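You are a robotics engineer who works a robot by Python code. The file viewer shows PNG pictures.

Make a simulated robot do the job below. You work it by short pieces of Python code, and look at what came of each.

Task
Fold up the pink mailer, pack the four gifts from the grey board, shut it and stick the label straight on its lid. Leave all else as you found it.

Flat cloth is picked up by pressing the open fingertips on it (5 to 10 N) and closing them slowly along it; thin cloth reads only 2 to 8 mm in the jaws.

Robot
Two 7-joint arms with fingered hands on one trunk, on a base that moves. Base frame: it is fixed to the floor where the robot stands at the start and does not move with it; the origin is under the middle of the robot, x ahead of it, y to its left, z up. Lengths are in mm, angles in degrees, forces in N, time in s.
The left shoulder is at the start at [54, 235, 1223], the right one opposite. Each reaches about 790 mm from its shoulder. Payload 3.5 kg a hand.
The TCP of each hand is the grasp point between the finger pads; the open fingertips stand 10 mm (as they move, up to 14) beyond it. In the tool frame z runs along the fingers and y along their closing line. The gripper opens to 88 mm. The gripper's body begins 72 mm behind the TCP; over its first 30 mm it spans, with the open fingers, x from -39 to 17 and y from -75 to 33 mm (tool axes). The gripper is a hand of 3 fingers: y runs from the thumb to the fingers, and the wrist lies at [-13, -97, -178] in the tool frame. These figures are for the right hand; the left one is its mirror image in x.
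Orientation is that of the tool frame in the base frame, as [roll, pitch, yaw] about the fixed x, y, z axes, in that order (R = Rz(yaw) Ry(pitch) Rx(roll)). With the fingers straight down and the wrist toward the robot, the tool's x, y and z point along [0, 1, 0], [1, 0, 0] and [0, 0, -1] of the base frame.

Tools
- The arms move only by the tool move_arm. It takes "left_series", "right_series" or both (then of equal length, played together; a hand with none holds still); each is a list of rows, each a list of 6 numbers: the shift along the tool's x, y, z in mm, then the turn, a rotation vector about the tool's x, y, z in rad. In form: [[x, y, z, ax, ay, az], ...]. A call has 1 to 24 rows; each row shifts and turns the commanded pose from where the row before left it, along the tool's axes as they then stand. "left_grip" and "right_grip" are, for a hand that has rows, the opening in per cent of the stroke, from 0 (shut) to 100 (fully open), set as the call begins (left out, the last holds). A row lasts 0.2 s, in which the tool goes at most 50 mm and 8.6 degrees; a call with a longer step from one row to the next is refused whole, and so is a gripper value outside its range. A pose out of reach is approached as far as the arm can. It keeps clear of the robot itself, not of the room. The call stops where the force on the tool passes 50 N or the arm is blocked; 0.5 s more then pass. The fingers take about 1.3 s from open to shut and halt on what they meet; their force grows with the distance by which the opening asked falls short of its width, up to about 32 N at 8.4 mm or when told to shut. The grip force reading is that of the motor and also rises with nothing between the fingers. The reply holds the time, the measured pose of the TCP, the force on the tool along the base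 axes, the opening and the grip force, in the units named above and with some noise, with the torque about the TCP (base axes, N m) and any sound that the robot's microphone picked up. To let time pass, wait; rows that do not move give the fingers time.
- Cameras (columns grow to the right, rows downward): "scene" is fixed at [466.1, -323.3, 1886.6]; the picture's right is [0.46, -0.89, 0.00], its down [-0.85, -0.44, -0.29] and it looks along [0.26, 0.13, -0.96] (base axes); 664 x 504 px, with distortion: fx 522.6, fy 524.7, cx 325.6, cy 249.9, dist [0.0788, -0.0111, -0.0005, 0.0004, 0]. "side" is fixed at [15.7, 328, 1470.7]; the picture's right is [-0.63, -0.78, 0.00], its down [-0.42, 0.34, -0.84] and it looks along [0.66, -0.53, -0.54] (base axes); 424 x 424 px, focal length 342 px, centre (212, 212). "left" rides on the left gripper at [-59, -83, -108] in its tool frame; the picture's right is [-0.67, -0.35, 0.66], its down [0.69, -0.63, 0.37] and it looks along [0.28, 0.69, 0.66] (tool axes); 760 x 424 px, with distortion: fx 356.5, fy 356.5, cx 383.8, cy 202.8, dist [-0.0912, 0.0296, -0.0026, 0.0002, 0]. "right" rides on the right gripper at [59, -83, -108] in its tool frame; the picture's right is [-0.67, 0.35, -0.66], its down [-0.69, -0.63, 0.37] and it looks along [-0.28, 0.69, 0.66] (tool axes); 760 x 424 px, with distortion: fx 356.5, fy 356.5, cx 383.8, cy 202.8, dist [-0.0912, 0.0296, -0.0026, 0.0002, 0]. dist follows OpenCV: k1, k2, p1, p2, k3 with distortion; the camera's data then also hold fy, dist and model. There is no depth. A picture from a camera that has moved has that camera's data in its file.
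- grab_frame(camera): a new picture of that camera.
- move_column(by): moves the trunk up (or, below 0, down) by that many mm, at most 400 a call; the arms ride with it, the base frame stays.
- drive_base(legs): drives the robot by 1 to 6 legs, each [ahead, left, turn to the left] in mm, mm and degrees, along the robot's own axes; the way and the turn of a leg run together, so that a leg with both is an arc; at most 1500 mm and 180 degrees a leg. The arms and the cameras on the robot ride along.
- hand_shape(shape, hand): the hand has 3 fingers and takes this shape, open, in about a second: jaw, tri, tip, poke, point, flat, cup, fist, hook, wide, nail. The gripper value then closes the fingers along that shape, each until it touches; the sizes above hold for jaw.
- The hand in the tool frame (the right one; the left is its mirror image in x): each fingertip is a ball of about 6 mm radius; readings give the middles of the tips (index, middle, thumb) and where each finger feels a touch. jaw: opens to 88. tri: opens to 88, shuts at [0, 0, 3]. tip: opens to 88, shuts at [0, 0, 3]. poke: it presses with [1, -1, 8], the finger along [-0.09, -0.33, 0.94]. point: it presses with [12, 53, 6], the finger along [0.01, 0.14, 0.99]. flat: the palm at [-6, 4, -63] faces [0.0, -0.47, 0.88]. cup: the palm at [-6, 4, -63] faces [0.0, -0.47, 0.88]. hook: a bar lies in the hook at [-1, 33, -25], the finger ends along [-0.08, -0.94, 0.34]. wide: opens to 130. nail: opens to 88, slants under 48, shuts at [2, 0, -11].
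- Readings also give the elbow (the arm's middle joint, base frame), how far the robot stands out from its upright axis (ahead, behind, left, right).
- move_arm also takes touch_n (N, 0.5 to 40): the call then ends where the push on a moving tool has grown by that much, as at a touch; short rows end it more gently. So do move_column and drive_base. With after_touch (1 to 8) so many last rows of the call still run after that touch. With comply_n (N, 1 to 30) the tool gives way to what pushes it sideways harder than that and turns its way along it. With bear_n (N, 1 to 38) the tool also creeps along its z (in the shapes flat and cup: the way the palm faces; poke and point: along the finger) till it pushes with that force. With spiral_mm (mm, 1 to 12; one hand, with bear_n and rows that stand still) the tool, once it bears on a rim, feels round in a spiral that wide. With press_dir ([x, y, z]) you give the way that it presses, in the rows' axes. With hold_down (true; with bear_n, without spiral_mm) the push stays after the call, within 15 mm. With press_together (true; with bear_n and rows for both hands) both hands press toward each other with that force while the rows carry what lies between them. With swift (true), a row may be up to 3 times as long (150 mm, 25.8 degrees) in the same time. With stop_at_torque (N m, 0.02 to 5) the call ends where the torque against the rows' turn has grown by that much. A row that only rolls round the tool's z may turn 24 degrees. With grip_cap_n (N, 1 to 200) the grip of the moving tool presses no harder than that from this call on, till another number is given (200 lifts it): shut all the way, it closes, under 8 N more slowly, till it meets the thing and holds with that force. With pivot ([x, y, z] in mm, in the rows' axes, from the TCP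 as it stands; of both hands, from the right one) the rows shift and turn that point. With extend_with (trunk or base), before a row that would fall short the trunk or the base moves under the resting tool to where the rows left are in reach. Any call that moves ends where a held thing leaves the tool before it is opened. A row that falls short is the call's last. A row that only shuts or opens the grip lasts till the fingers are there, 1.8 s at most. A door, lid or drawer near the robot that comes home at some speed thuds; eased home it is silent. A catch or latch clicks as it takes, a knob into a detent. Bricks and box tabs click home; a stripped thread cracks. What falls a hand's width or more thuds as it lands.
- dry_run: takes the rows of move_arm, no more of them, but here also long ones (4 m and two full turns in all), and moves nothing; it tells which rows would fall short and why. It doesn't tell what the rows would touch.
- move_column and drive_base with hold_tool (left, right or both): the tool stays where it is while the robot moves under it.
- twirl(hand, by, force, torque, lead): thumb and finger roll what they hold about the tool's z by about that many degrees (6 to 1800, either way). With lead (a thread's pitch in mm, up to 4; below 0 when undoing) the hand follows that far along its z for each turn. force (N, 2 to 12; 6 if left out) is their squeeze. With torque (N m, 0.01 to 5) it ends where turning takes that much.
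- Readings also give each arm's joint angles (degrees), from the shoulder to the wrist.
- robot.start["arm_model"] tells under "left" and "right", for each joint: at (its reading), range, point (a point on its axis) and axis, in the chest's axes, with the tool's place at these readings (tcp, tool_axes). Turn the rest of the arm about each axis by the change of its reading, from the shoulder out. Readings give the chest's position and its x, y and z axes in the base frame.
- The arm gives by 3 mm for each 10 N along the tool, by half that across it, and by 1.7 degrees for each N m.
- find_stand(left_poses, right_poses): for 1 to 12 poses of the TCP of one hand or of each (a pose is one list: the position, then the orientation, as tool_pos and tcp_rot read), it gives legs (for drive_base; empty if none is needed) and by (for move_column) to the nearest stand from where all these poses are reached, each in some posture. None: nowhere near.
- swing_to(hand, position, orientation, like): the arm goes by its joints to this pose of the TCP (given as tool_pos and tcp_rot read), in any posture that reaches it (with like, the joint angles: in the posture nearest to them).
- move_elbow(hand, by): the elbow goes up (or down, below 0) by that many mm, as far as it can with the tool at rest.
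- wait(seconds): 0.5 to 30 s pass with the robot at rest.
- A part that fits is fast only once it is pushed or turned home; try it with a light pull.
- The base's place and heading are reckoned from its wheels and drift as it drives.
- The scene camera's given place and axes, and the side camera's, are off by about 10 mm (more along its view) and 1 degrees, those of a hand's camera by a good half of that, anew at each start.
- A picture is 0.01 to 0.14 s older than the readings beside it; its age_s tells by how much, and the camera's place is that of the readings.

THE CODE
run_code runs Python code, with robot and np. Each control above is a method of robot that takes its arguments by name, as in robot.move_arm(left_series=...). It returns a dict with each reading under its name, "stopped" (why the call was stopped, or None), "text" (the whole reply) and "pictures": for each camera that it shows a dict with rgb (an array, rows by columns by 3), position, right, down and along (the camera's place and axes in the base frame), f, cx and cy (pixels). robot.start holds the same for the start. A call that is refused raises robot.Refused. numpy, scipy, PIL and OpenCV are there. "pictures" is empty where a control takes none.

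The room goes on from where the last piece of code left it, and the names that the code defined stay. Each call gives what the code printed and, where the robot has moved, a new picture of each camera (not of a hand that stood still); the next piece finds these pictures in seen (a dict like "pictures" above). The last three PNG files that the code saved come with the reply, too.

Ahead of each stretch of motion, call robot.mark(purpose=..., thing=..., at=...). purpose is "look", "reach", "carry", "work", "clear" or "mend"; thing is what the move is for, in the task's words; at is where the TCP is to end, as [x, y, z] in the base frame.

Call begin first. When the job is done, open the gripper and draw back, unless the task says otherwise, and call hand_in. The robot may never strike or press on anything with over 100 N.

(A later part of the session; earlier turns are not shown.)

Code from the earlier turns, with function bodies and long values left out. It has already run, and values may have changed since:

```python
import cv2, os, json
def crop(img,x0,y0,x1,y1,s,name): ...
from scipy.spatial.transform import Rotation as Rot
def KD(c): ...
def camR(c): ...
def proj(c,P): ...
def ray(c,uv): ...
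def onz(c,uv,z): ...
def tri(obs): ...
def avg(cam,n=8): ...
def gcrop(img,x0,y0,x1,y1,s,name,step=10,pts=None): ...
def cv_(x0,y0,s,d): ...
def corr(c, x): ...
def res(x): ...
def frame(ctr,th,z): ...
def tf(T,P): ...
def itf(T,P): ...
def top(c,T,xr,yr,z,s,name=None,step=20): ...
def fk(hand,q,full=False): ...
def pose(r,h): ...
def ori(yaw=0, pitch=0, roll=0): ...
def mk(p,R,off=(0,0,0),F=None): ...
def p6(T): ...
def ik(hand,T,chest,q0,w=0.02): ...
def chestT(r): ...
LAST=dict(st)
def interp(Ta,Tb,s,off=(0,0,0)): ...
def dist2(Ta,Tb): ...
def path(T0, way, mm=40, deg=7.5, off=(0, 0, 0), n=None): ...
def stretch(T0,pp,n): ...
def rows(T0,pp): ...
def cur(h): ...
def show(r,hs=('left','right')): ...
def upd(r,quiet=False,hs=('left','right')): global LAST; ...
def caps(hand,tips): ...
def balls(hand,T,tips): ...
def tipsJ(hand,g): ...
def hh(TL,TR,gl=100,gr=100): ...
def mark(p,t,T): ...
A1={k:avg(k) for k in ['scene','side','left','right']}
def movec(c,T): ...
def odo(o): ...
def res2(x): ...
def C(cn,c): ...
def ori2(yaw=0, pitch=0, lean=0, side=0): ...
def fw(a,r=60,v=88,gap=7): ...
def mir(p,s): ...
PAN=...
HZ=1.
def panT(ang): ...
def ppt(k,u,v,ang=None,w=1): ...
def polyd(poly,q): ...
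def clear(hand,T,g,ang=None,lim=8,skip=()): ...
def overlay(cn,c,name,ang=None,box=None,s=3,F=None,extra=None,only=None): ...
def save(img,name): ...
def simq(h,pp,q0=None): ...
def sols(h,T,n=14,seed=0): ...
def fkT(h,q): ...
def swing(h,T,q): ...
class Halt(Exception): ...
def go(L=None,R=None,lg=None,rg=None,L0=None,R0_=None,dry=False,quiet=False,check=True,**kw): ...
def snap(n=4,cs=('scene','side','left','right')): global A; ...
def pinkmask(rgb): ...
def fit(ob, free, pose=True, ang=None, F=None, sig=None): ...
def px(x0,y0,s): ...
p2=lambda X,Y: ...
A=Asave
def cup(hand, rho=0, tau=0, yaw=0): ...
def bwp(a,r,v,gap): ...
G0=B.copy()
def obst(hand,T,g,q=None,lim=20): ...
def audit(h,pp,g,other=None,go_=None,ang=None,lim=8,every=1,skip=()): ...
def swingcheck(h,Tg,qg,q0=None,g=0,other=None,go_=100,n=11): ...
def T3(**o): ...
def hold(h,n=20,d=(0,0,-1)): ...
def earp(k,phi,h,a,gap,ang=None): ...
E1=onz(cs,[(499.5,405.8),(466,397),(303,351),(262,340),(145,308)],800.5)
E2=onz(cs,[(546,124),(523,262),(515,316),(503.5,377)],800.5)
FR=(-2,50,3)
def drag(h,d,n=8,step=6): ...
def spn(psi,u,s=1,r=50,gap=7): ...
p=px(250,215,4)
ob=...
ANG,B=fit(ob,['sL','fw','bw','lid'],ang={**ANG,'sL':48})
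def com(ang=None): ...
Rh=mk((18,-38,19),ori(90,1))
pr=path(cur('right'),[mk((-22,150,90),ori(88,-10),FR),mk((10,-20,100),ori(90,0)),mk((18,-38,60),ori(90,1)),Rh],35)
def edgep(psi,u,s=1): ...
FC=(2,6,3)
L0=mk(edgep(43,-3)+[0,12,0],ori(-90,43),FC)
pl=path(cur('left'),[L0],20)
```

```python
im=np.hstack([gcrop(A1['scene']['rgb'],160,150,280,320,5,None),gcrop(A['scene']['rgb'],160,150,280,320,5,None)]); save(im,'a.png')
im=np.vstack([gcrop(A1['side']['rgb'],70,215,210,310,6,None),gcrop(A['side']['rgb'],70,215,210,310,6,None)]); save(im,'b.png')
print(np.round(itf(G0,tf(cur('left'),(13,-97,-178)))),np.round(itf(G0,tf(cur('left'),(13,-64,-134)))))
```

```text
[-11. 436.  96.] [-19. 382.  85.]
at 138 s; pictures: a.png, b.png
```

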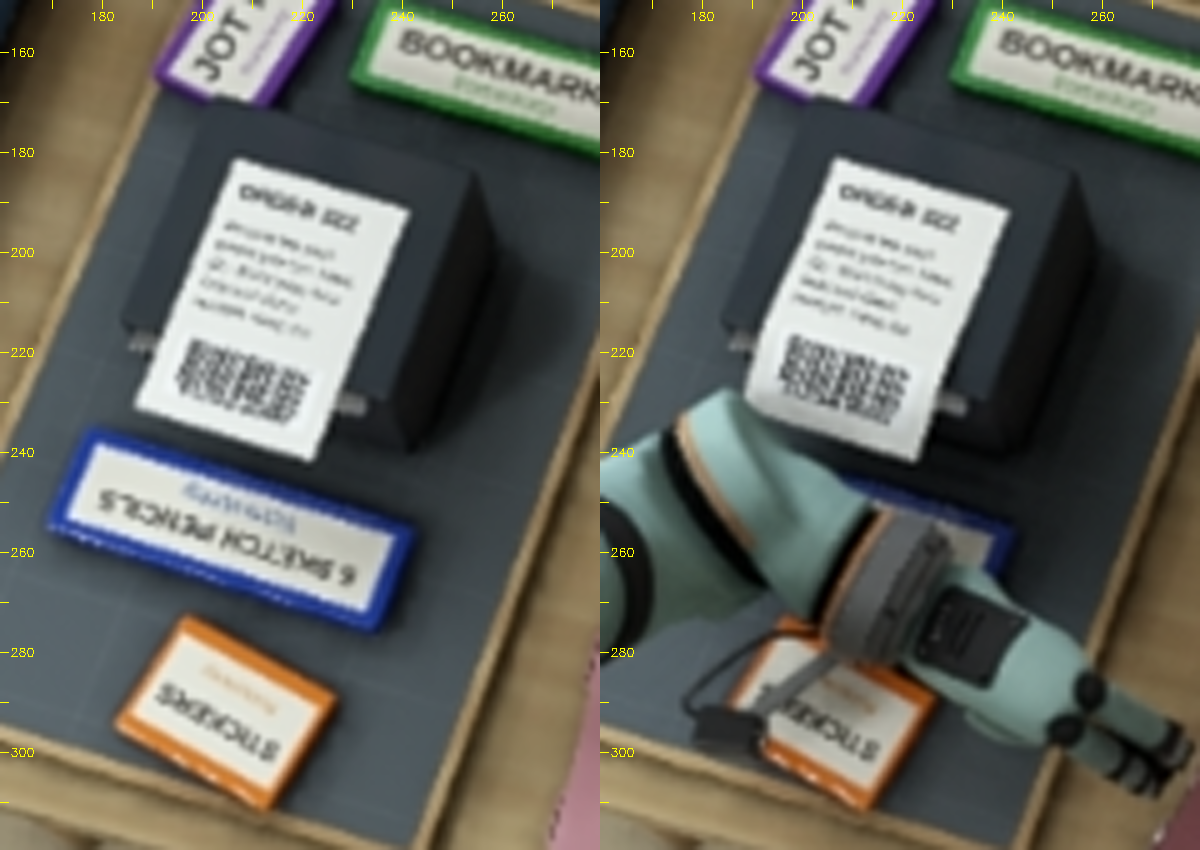

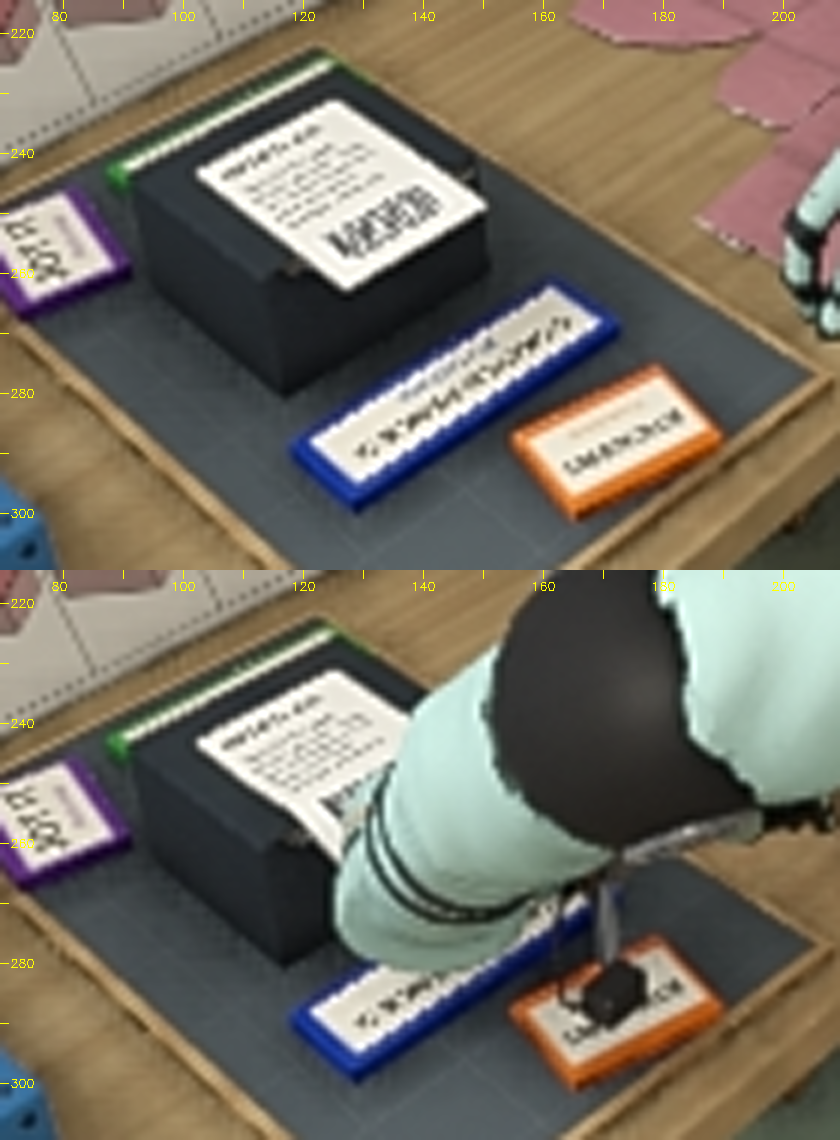

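```python
def guard(h,pp,g,lim=4):
    for i,(T,q) in enumerate(zip(pp,simq(h,pp))):
        o=obst(h,T,g,q[0],lim)+[c for c in clear(h,T,g,lim=-99) if c[0]=='cover' and c[2]<0]
        if o: print('guard',i,o); raise Halt('guard')
L1=mk(edgep(43,-12)+[0,8,0],ori(-78,42),FC)
print(obst('left',L1,0,simq('left',[L1])[0][0]),clear('left',L1,0))
mark('mend','label',L1)
r=go(L=path(cur('left'),[L1],8,4))
snap(3)
im=np.hstack([gcrop(A1['scene']['rgb'],160,150,280,320,5,None),gcrop(A['scene']['rgb'],160,150,280,320,5,None)]); save(im,'a.png')
```

```text
[('gifts', 'thD', 9)] [('iL', 'idxD', 1.2)]
t 139.7 stopped None
left tcpB [-14.  246.   29.1] F [ 0.2 -0.3 -0.4] w 0.0 ff 31.8 tipsB [[-18.6, 244.7, 26.6], [-5.1, 244.9, 29.0], [-11.7, 244.3, 30.6]] q [50.0, 63.0, -91.0, 79.0, -10.0, 69.0, 21.0] elb [390.0, 91.0, 1114.0]
  > right_still pressing with: 20
  > right_touch: [-, [-7.5, 53.0, 8.8], [-0.7, -51.5, 5.8]]
  > left joints allow a turn about the tool's z of: [220.0, -70.0]
at 140 s; pictures: scene, right, left, side, a.png
```

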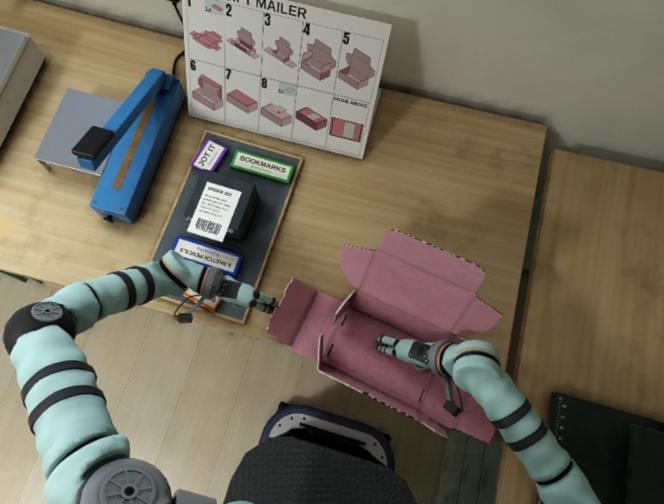

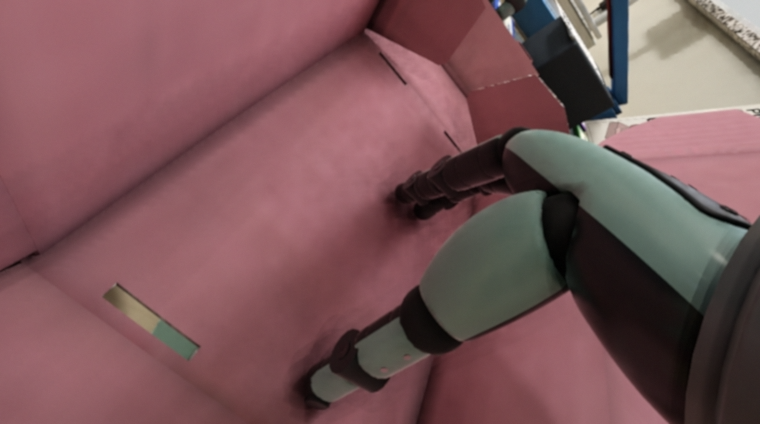

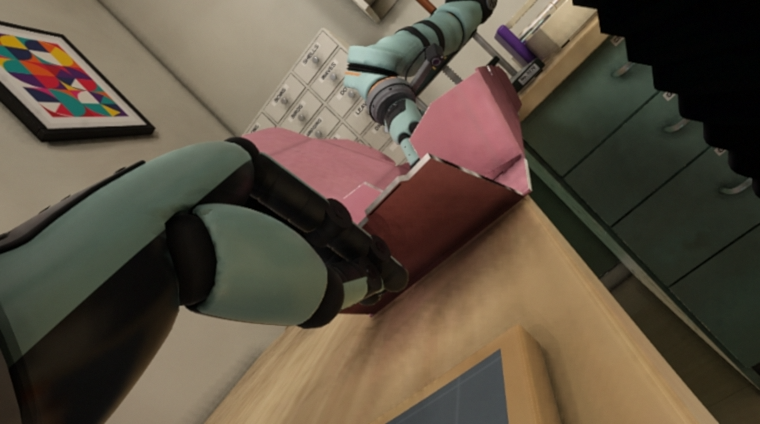

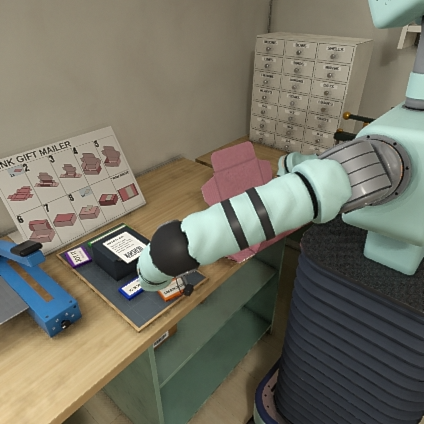

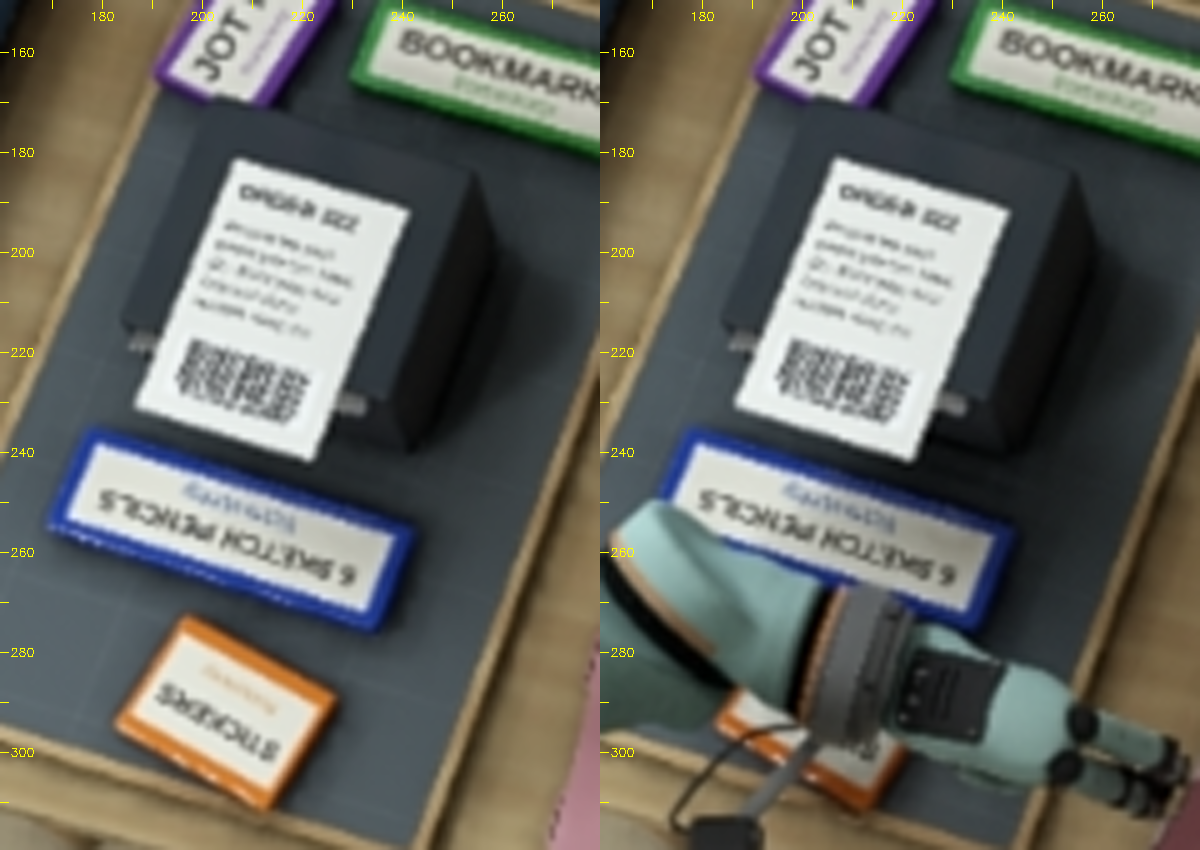

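```python
import inspect
snap(4)
for k,v in PAN.items(): print(k,v)
print(HZ)
overlay('scene',A['scene'],'/tmp/a.png',s=2)
overlay('side',A['side'],'/tmp/b.png',s=3)
overlay('left',A['left'],'/tmp/c.png',s=2)
print(np.round(itf(B,cur('left')[:3,3]),1), np.round(itf(B,cur('right')[:3,3]),1))
```

```text
floor (None, None, None, [(-66.5, -107), (66.5, -107), (66.5, 107), (-66.5, 107)])
fw ('floor', (-66.5, 0), (0, 1), [(-66.5, -105), (-66.5, 105), (-135.3, 105), (-135.3, 10), (-128, 7), (-125, 0), (-128, -7), (-135.3, -10), (-135.3, -105)])
bw ('floor', (66.5, 0), (0, -1), [(66.5, -105), (66.5, 105), (135.5, 105), (135.5, -105)])
lid ('bw', (135.5, 0), (0, -1), [(135.5, -97.5), (135.5, 97.5), (264, 97.5), (264, -97.5)])
tuck ('lid', (264, 0), (0, -1), [(264, -93), (264, 93), (310, 93), (320, 88), (326, 76), (326, -76), (320, -88), (310, -93)])
eFL ('fw', (0, 105), (1, 0), [(-69.5, 105), (-69.5, 166.5), (-117.5, 167), (-130.5, 142.5), (-133, 105)])
eBL ('bw', (0, 105), (1, 0), [(69.5, 105), (69.5, 166.5), (117.5, 167), (130.5, 142.5), (133, 105)])
oL ('floor', (0, 107), (1, 0), [(-67, 107), (67, 107), (67, 177), (-67, 177)])
sL ('oL', (0, 177), (1, 0), [(-63, 177), (63, 177), (63, 183), (-63, 183)])
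iL ('sL', (0, 183), (1, 0), [(-63, 183), (63, 183), (60.5, 251), (47, 251), (46, 254), (24, 254), (23, 251), (-23, 251), (-24, 254), (-46, 254), (-47, 251), (-60.5, 251)])
wL ('lid', (0, 97.5), (1, 0), [(137.5, 98), (143, 113), (154, 128), (171, 144), (192, 157), (236, 157), (257, 98)])
eFR ('fw', (0, -105), (-1, 0), [(-69.5, -105), (-69.5, -166.5), (-117.5, -167), (-130.5, -142.5), (-133, -105)])
eBR ('bw', (0, -105), (-1, 0), [(69.5, -105), (69.5, -166.5), (117.5, -167), (130.5, -142.5), (133, -105)])
oR ('floor', (0, -107), (-1, 0), [(-67, -107), (67, -107), (67, -177), (-67, -177)])
sR ('oR', (0, -177), (-1, 0), [(-63, -177), (63, -177), (63, -183), (-63, -183)])
iR ('sR', (0, -183), (-1, 0), [(-63, -183), (63, -183), (60.5, -251), (47, -251), (46, -254), (24, -254), (23, -251), (-23, -251), (-24, -254), (-46, -254), (-47, -251), (-60.5, -251)])
wR ('lid', (0, -97.5), (-1, 0), [(137.5, -98), (143, -113), (154, -128), (171, -144), (192, -157), (236, -157), (257, -98)])
1.0
[-14.  246.   29.1] [ 17.9 -38.2  10.6]
at 140 s; pictures: none, as the robot has not moved
```

View /tmp/a.png

```text
The path /tmp/a.png does not exist. Please provide a valid path.
```

View /tmp/b.png

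```text
The path /tmp/b.png does not exist. Please provide a valid path.
```

View /tmp/c.png

```text
The path /tmp/c.png does not exist. Please provide a valid path.
```

```python
import os; print(os.getcwd())
overlay('scene',A['scene'],'a.png',s=2)
overlay('side',A['side'],'b.png',s=3)
_=overlay('left',A['left'],'c.png',s=2)
```

```text
/workdir/runs/start0
at 140 s; pictures: a.png, b.png, c.png
```

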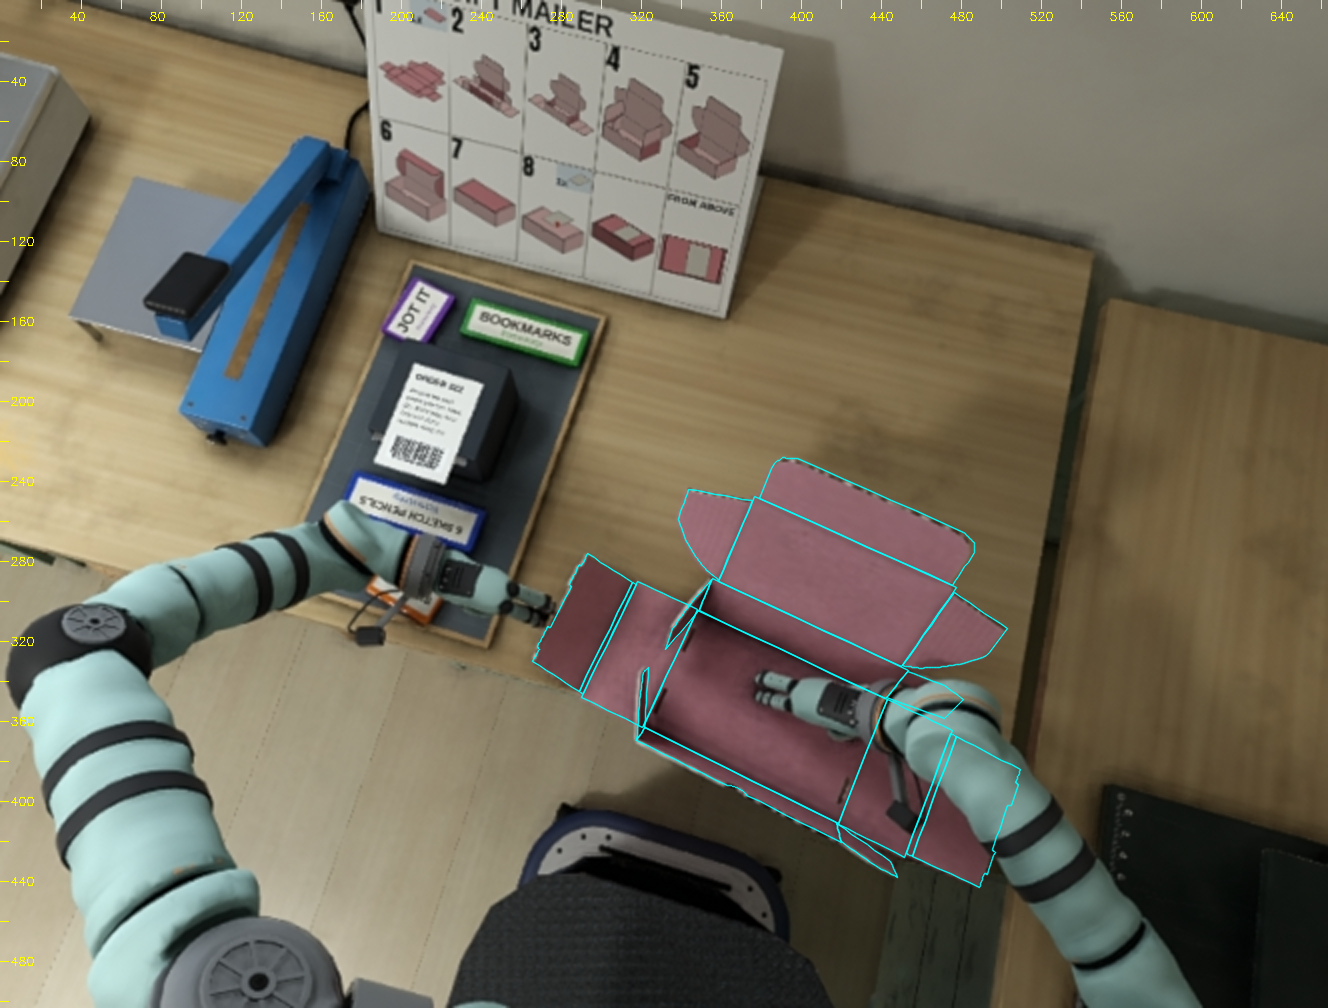

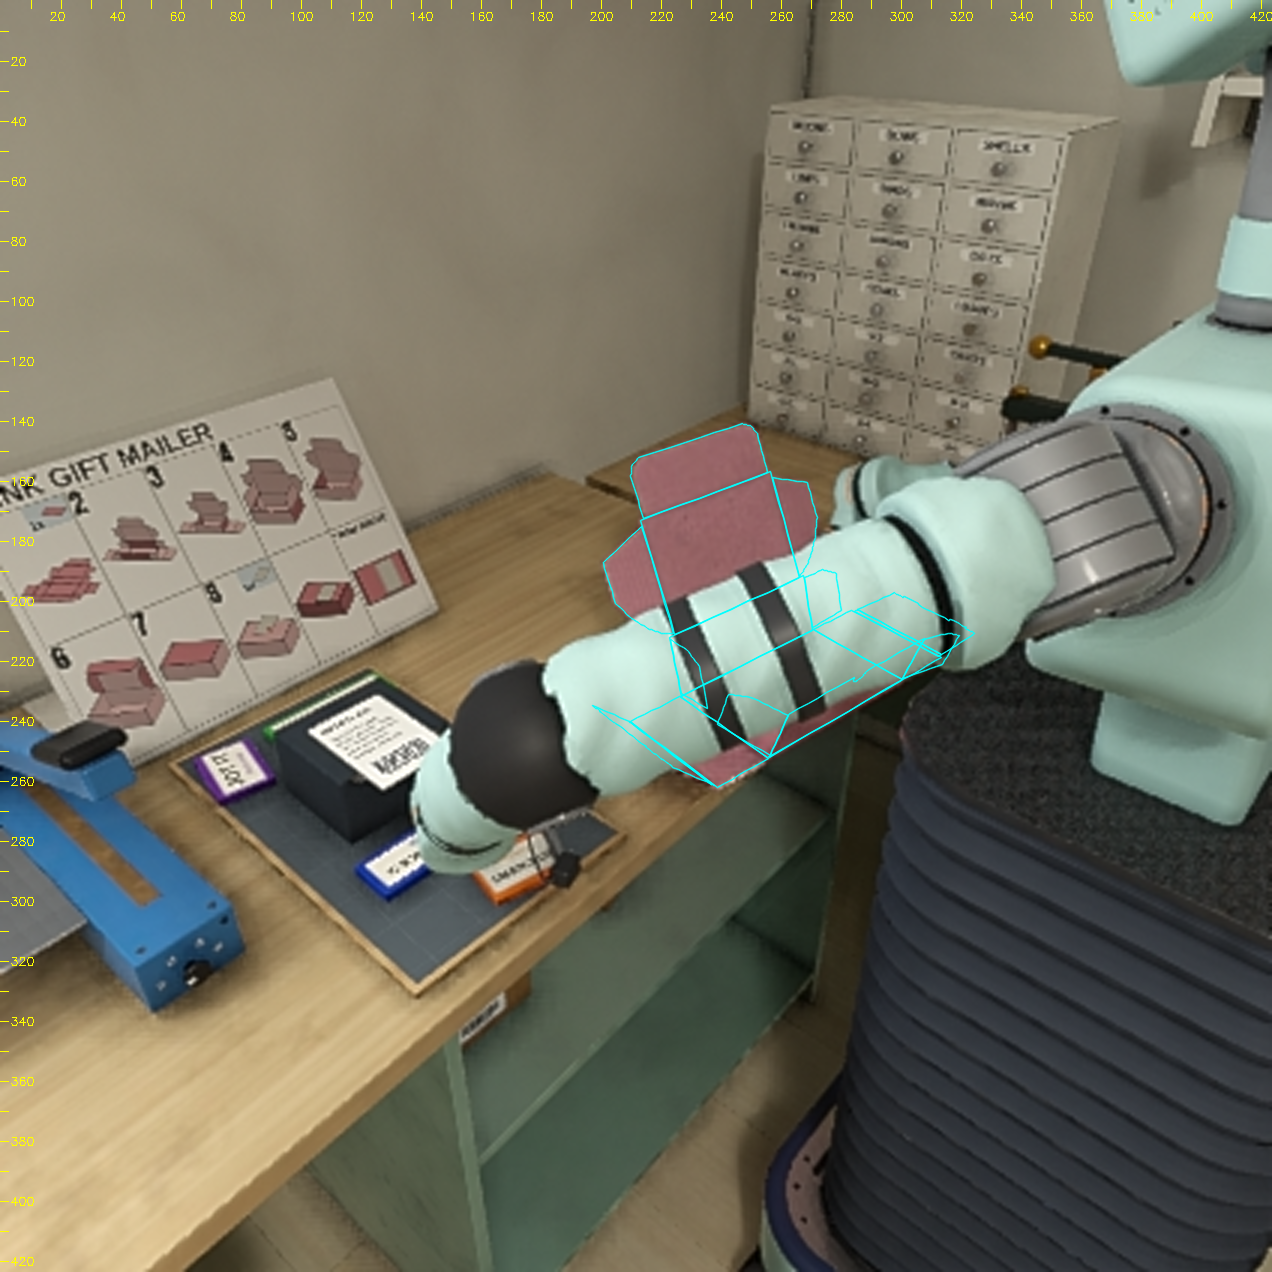

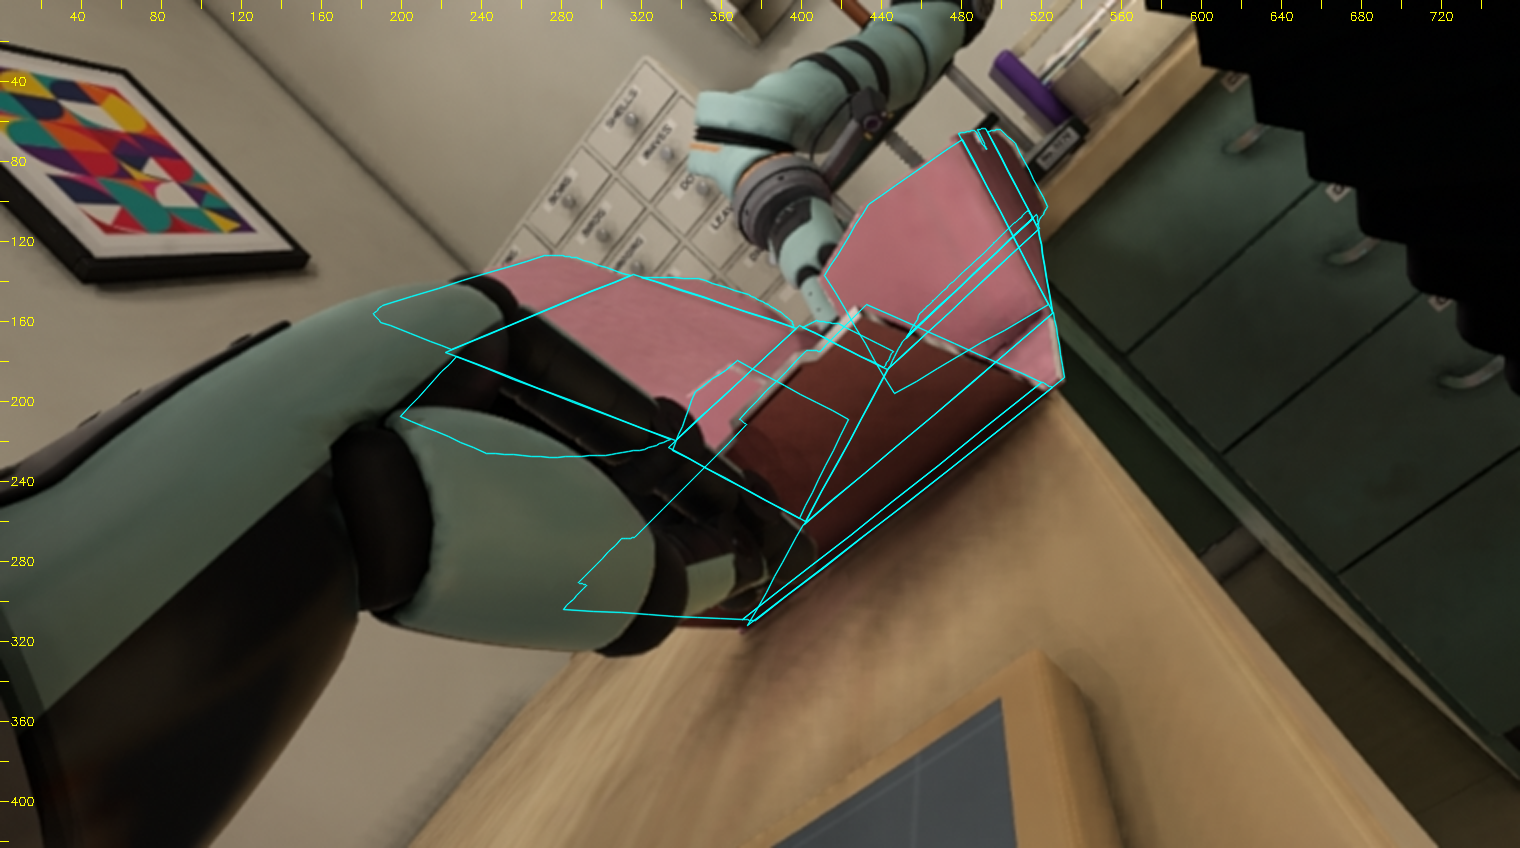

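```python
def rollp(al,psi,r,u,s=1,gap=7):
    a=np.radians(al); t=np.radians(al+psi)
    return np.array([u,s*(107+70*np.cos(a)+r*np.cos(t)+gap*np.sin(t)),1+70*np.sin(a)+r*np.sin(t)-gap*np.cos(t)])
u0=-12
W=[];AN=[]
for ps in (51,58,65):
    W.append(mk(edgep(ps,u0),ori(-78,43),FC)); AN.append({**ANG,'sL':ps})
for al,ps,r,pi,yw in [(0,72,56,43,-78),(6,75,56,43,-78),(14,76,56,42,-79),(22,76,55.5,40,-80),(30,76,55,38,-81),(38,75,54.5,36,-82),(46,74,54,34,-83),(54,73,53.5,32,-84),(62,72,53,30,-85)]:
    W.append(mk(rollp(al,ps,r,u0),ori(yw,pi),FC)); AN.append({**ANG,'sL':ps,'oL':al})
audit('left',W,0,cur('right'),100,AN)
print([round(dist2(a,b)[0],1) for a,b in zip([cur('left')]+W[:-1],W)])
go(L=W,dry=True);
```

```text
0 [-15, 231, 38] [('iL', 'idxD', -5.9)] [('gifts', 'thP', 16)] (202, 'idxD', 'idxP') [50, 63, -91, 82, -8, 66, 22] 0.0 [-226, 484, 314]
1 [-15, 224, 43] [('iL', 'idxD', -5.9)] [] (195, 'idxD', 'idxP') [50, 63, -91, 84, -7, 64, 23] 0.0 [-226, 485, 317]
2 [-15, 216, 48] [('iL', 'idxD', -5.9)] [] (187, 'idxD', 'idxP') [50, 63, -90, 86, -7, 62, 24] 0.0 [-226, 486, 319]
3 [-15, 207, 50] [('iL', 'idxD', -6.5)] [] (178, 'idxD', 'idxP') [51, 63, -90, 88, -6, 60, 24] 0.0 [-224, 485, 319]
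4 [-15, 198, 61] [('iL', 'idxD', -3.8)] [] (170, 'idxD', 'idxP') [52, 64, -90, 91, -5, 57, 26] 0.0 [-224, 487, 324]
5 [-15, 188, 72] [('iL', 'idxD', -2.2)] [] (161, 'idxD', 'idxP') [54, 65, -91, 94, -5, 54, 28] 0.0 [-220, 488, 334]
6 [-15, 177, 82] [('iL', 'idxD', -2.0)] [] (153, 'idxD', 'idxP') [57, 65, -92, 97, -5, 50, 32] 0.0 [-214, 488, 344]
7 [-15, 165, 89] [('iL', 'idxD', -1.8)] [] (144, 'idxD', 'idxP') [60, 65, -94, 100, -5, 46, 35] 0.0 [-207, 486, 353]
8 [-15, 154, 96] [('iL', 'idxD', -1.7)] [] (134, 'midD', 'idxP') [63, 65, -95, 102, -5, 42, 39] 0.0 [-198, 483, 362]
9 [-15, 141, 101] [('iL', 'idxD', -1.5)] [] (125, 'midD', 'idxP') [66, 64, -97, 104, -5, 38, 42] 0.0 [-188, 478, 369]
10 [-15, 128, 104] [('iL', 'idxD', -1.3)] [] (114, 'midD', 'idxP') [69, 63, -99, 105, -5, 35, 46] 0.0 [-177, 472, 377]
11 [-15, 115, 105] [('iL', 'idxD', -1.1)] [] (103, 'midD', 'idxP') [72, 61, -101, 106, -6, 32, 49] 0.0 [-165, 464, 383]
[np.float64(17.2), np.float64(9.0), np.float64(9.0), np.float64(9.6), np.float64(13.6), np.float64(15.4), np.float64(14.3), np.float64(14.2), np.float64(13.4), np.float64(13.4), np.float64(13.5), np.float64(13.5)]
every row is in reach
left fingertips at the last pose, as now bent (base frame): [[605.0, -273.0, 905.0], [619.0, -275.0, 907.0], [611.0, -276.0, 909.0]]
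at 140 s; pictures: scene, side
```

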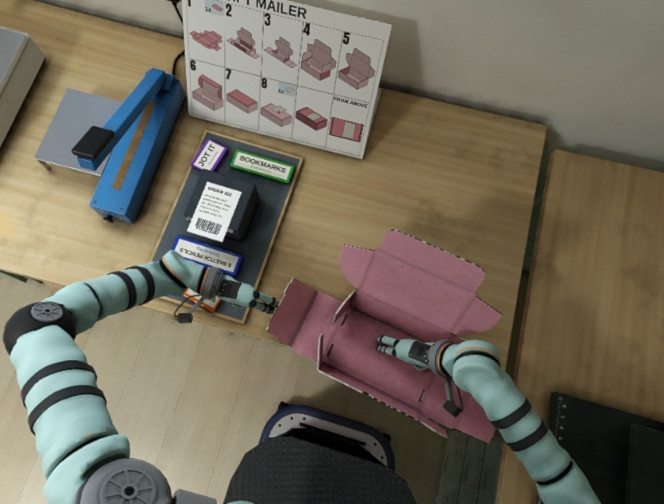

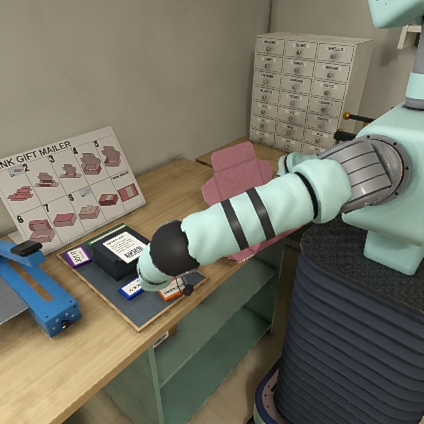

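```python
guard('left',W,0)
mark('work','left side wall of the pink mailer',W[-1])
r=go(L=W)
snap(3)
an={**ANG,'sL':72,'oL':62}
overlay('scene',A['scene'],'a.png',ang=an,box=(240,200,540,460),s=4)
overlay('right',A['right'],'b.png',ang=an,s=2)
_=overlay('left',A['left'],'c.png',ang=an,s=2)
```

```text
t 142.6 stopped None
left tcpB [-14.7 115.  107.1] F [-0.4 -0.3  1. ] w 0.0 ff 27.6 tipsB [[-19.5, 114.8, 104.5], [-6.3, 112.8, 106.0], [-12.6, 112.8, 108.2]] q [72.0, 62.0, -100.0, 107.0, -6.0, 32.0, 48.0] elb [452.0, 71.0, 1184.0]
  > right_still pressing with: 20
  > right_touch: [-, [-6.7, 53.3, 9.0], [0.7, -52.1, 6.2]]
  > left joints allow a turn about the tool's z of: [230.0, -140.0]
at 144 s; pictures: scene, right, left, side, a.png, b.png, c.png
```

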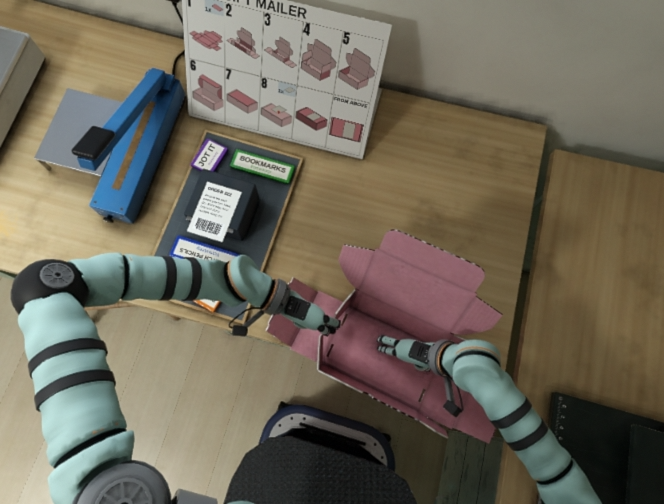

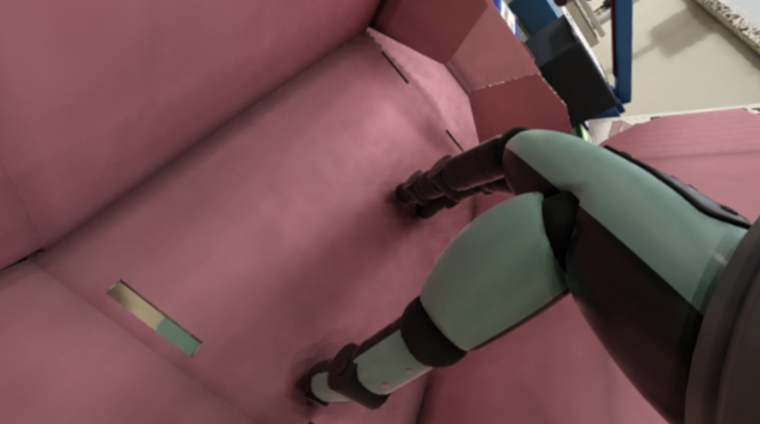

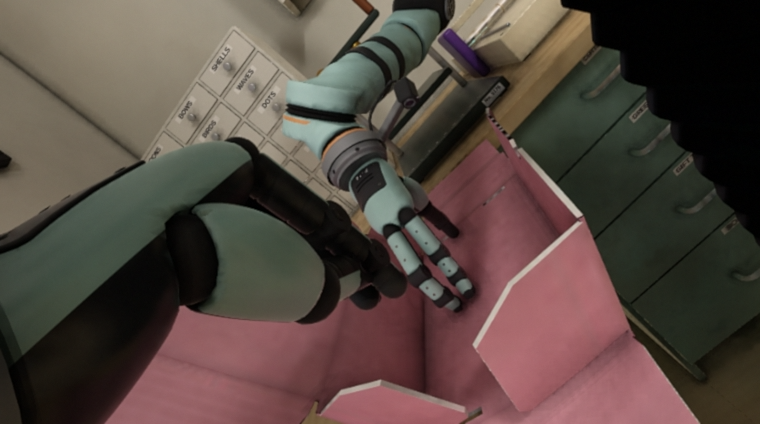

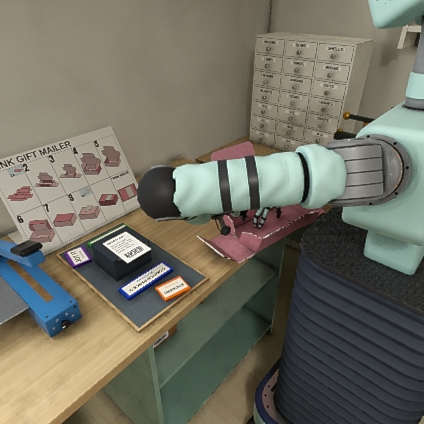

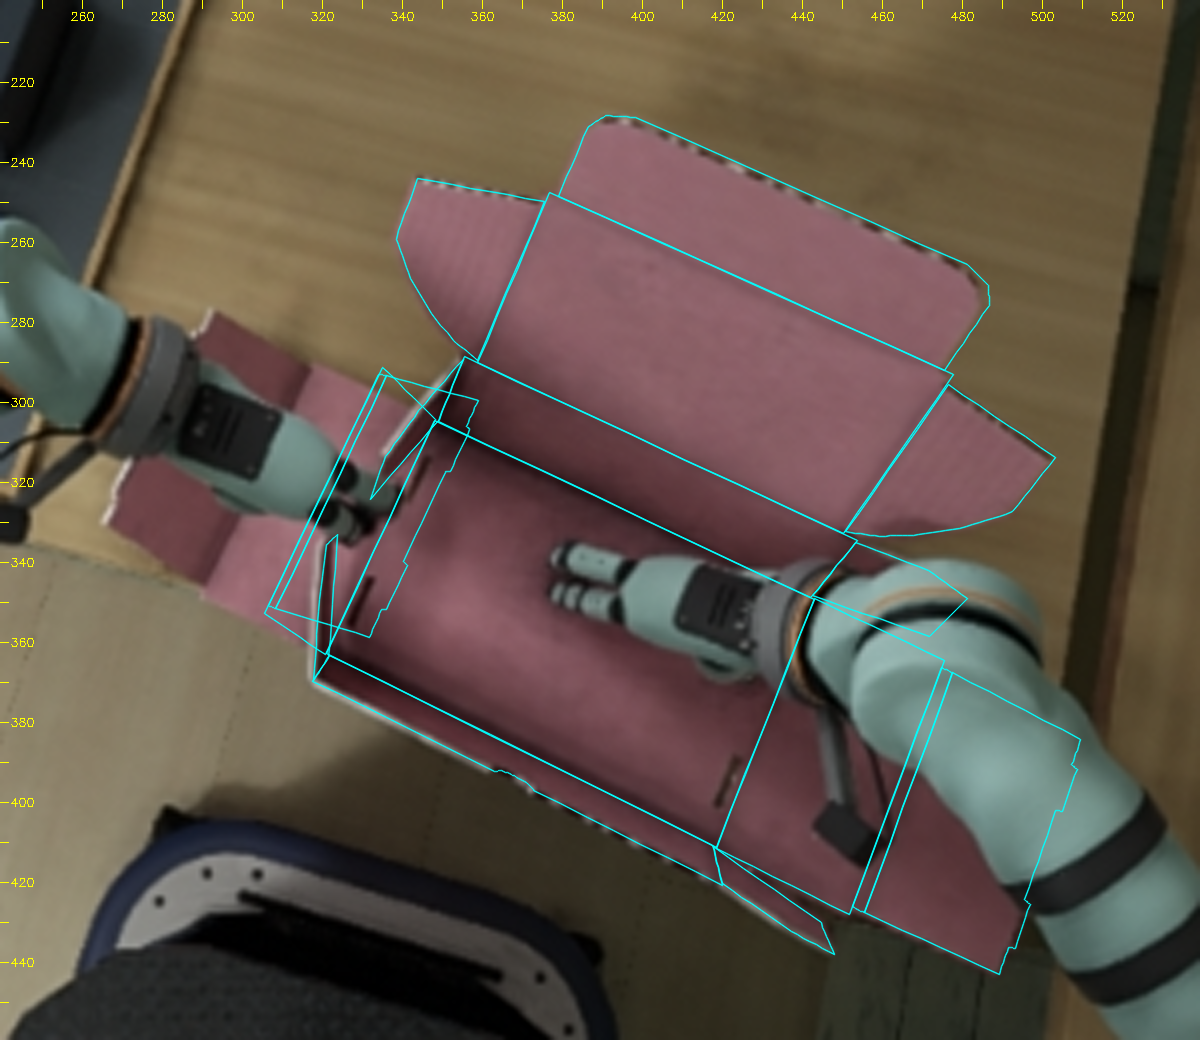

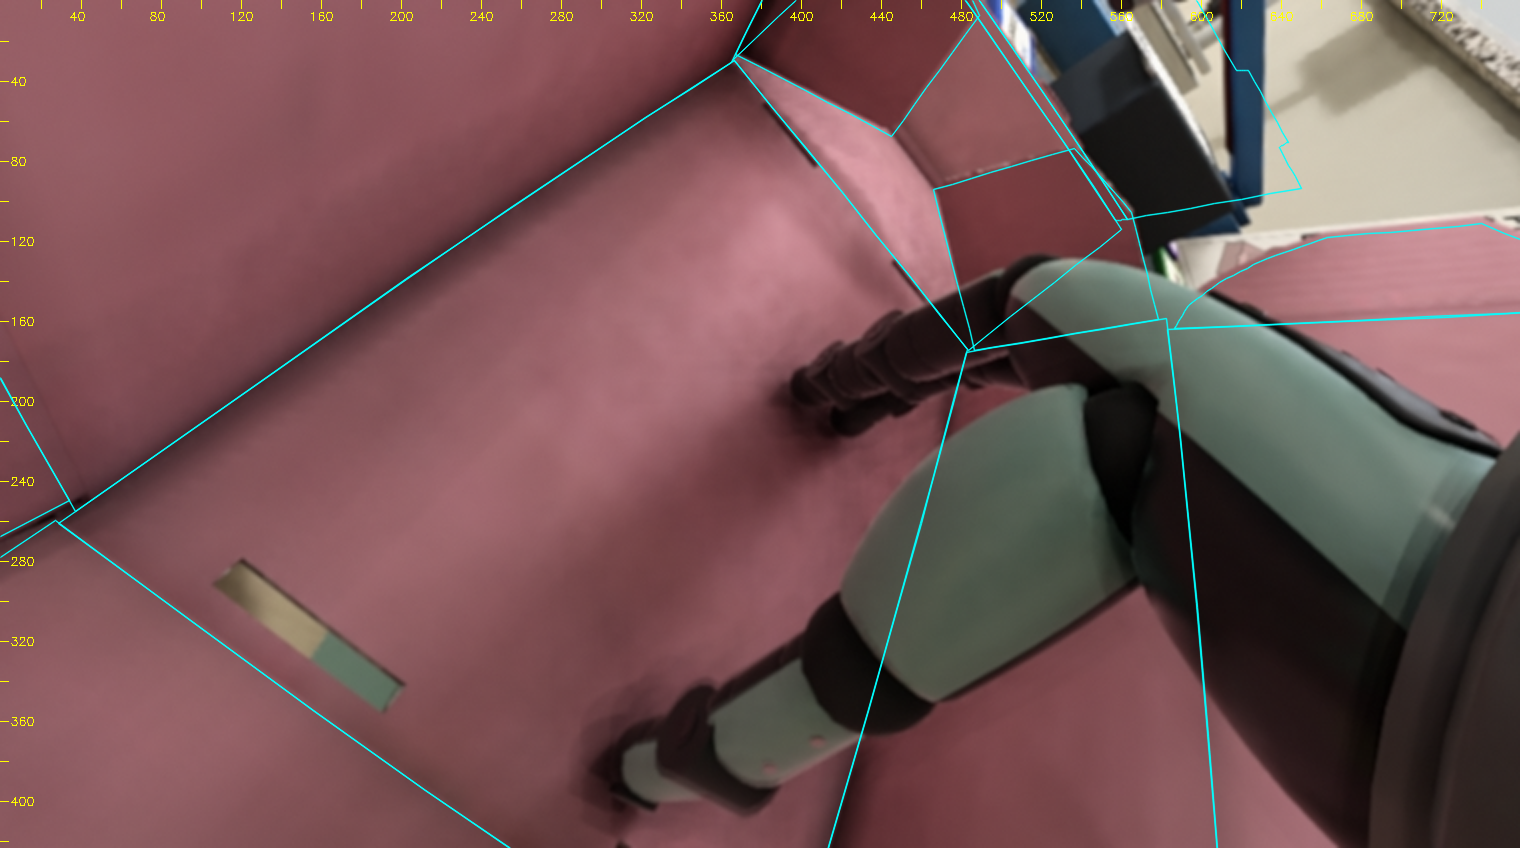

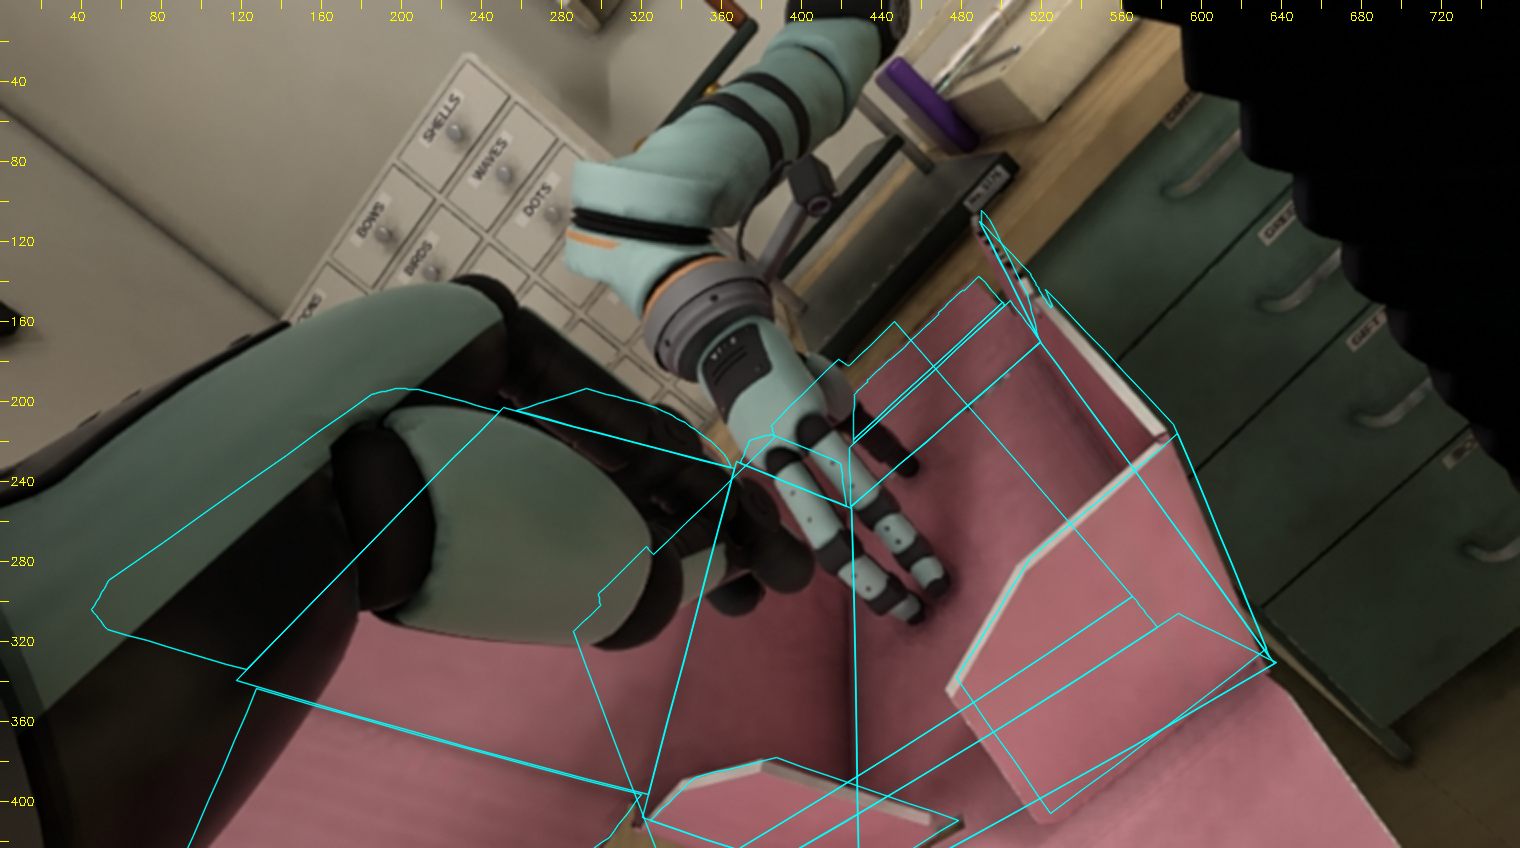

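```python
def pinR(th,beta,s=1):
    return ori(-90*s,90-th)@Rot.from_euler('y',beta*s,degrees=True).as_matrix()
for b in (15,-15):
    T=mk(rollp(0,43,57,-15,gap=0),pinR(48,b)); print(b,np.round(itf(B,tf(T,[13,-97,-178]))))
# state of the side wall
snap(4)
overlay('scene',A['scene'],'a.png',box=(250,260,370,380),s=8)
_=overlay('side',A['side'],'b.png',box=(180,190,290,280),s=9)
```

```text
15 [-49. 408. 105.]
-15 [ 44. 404. 100.]
at 148 s; pictures: a.png, b.png
```

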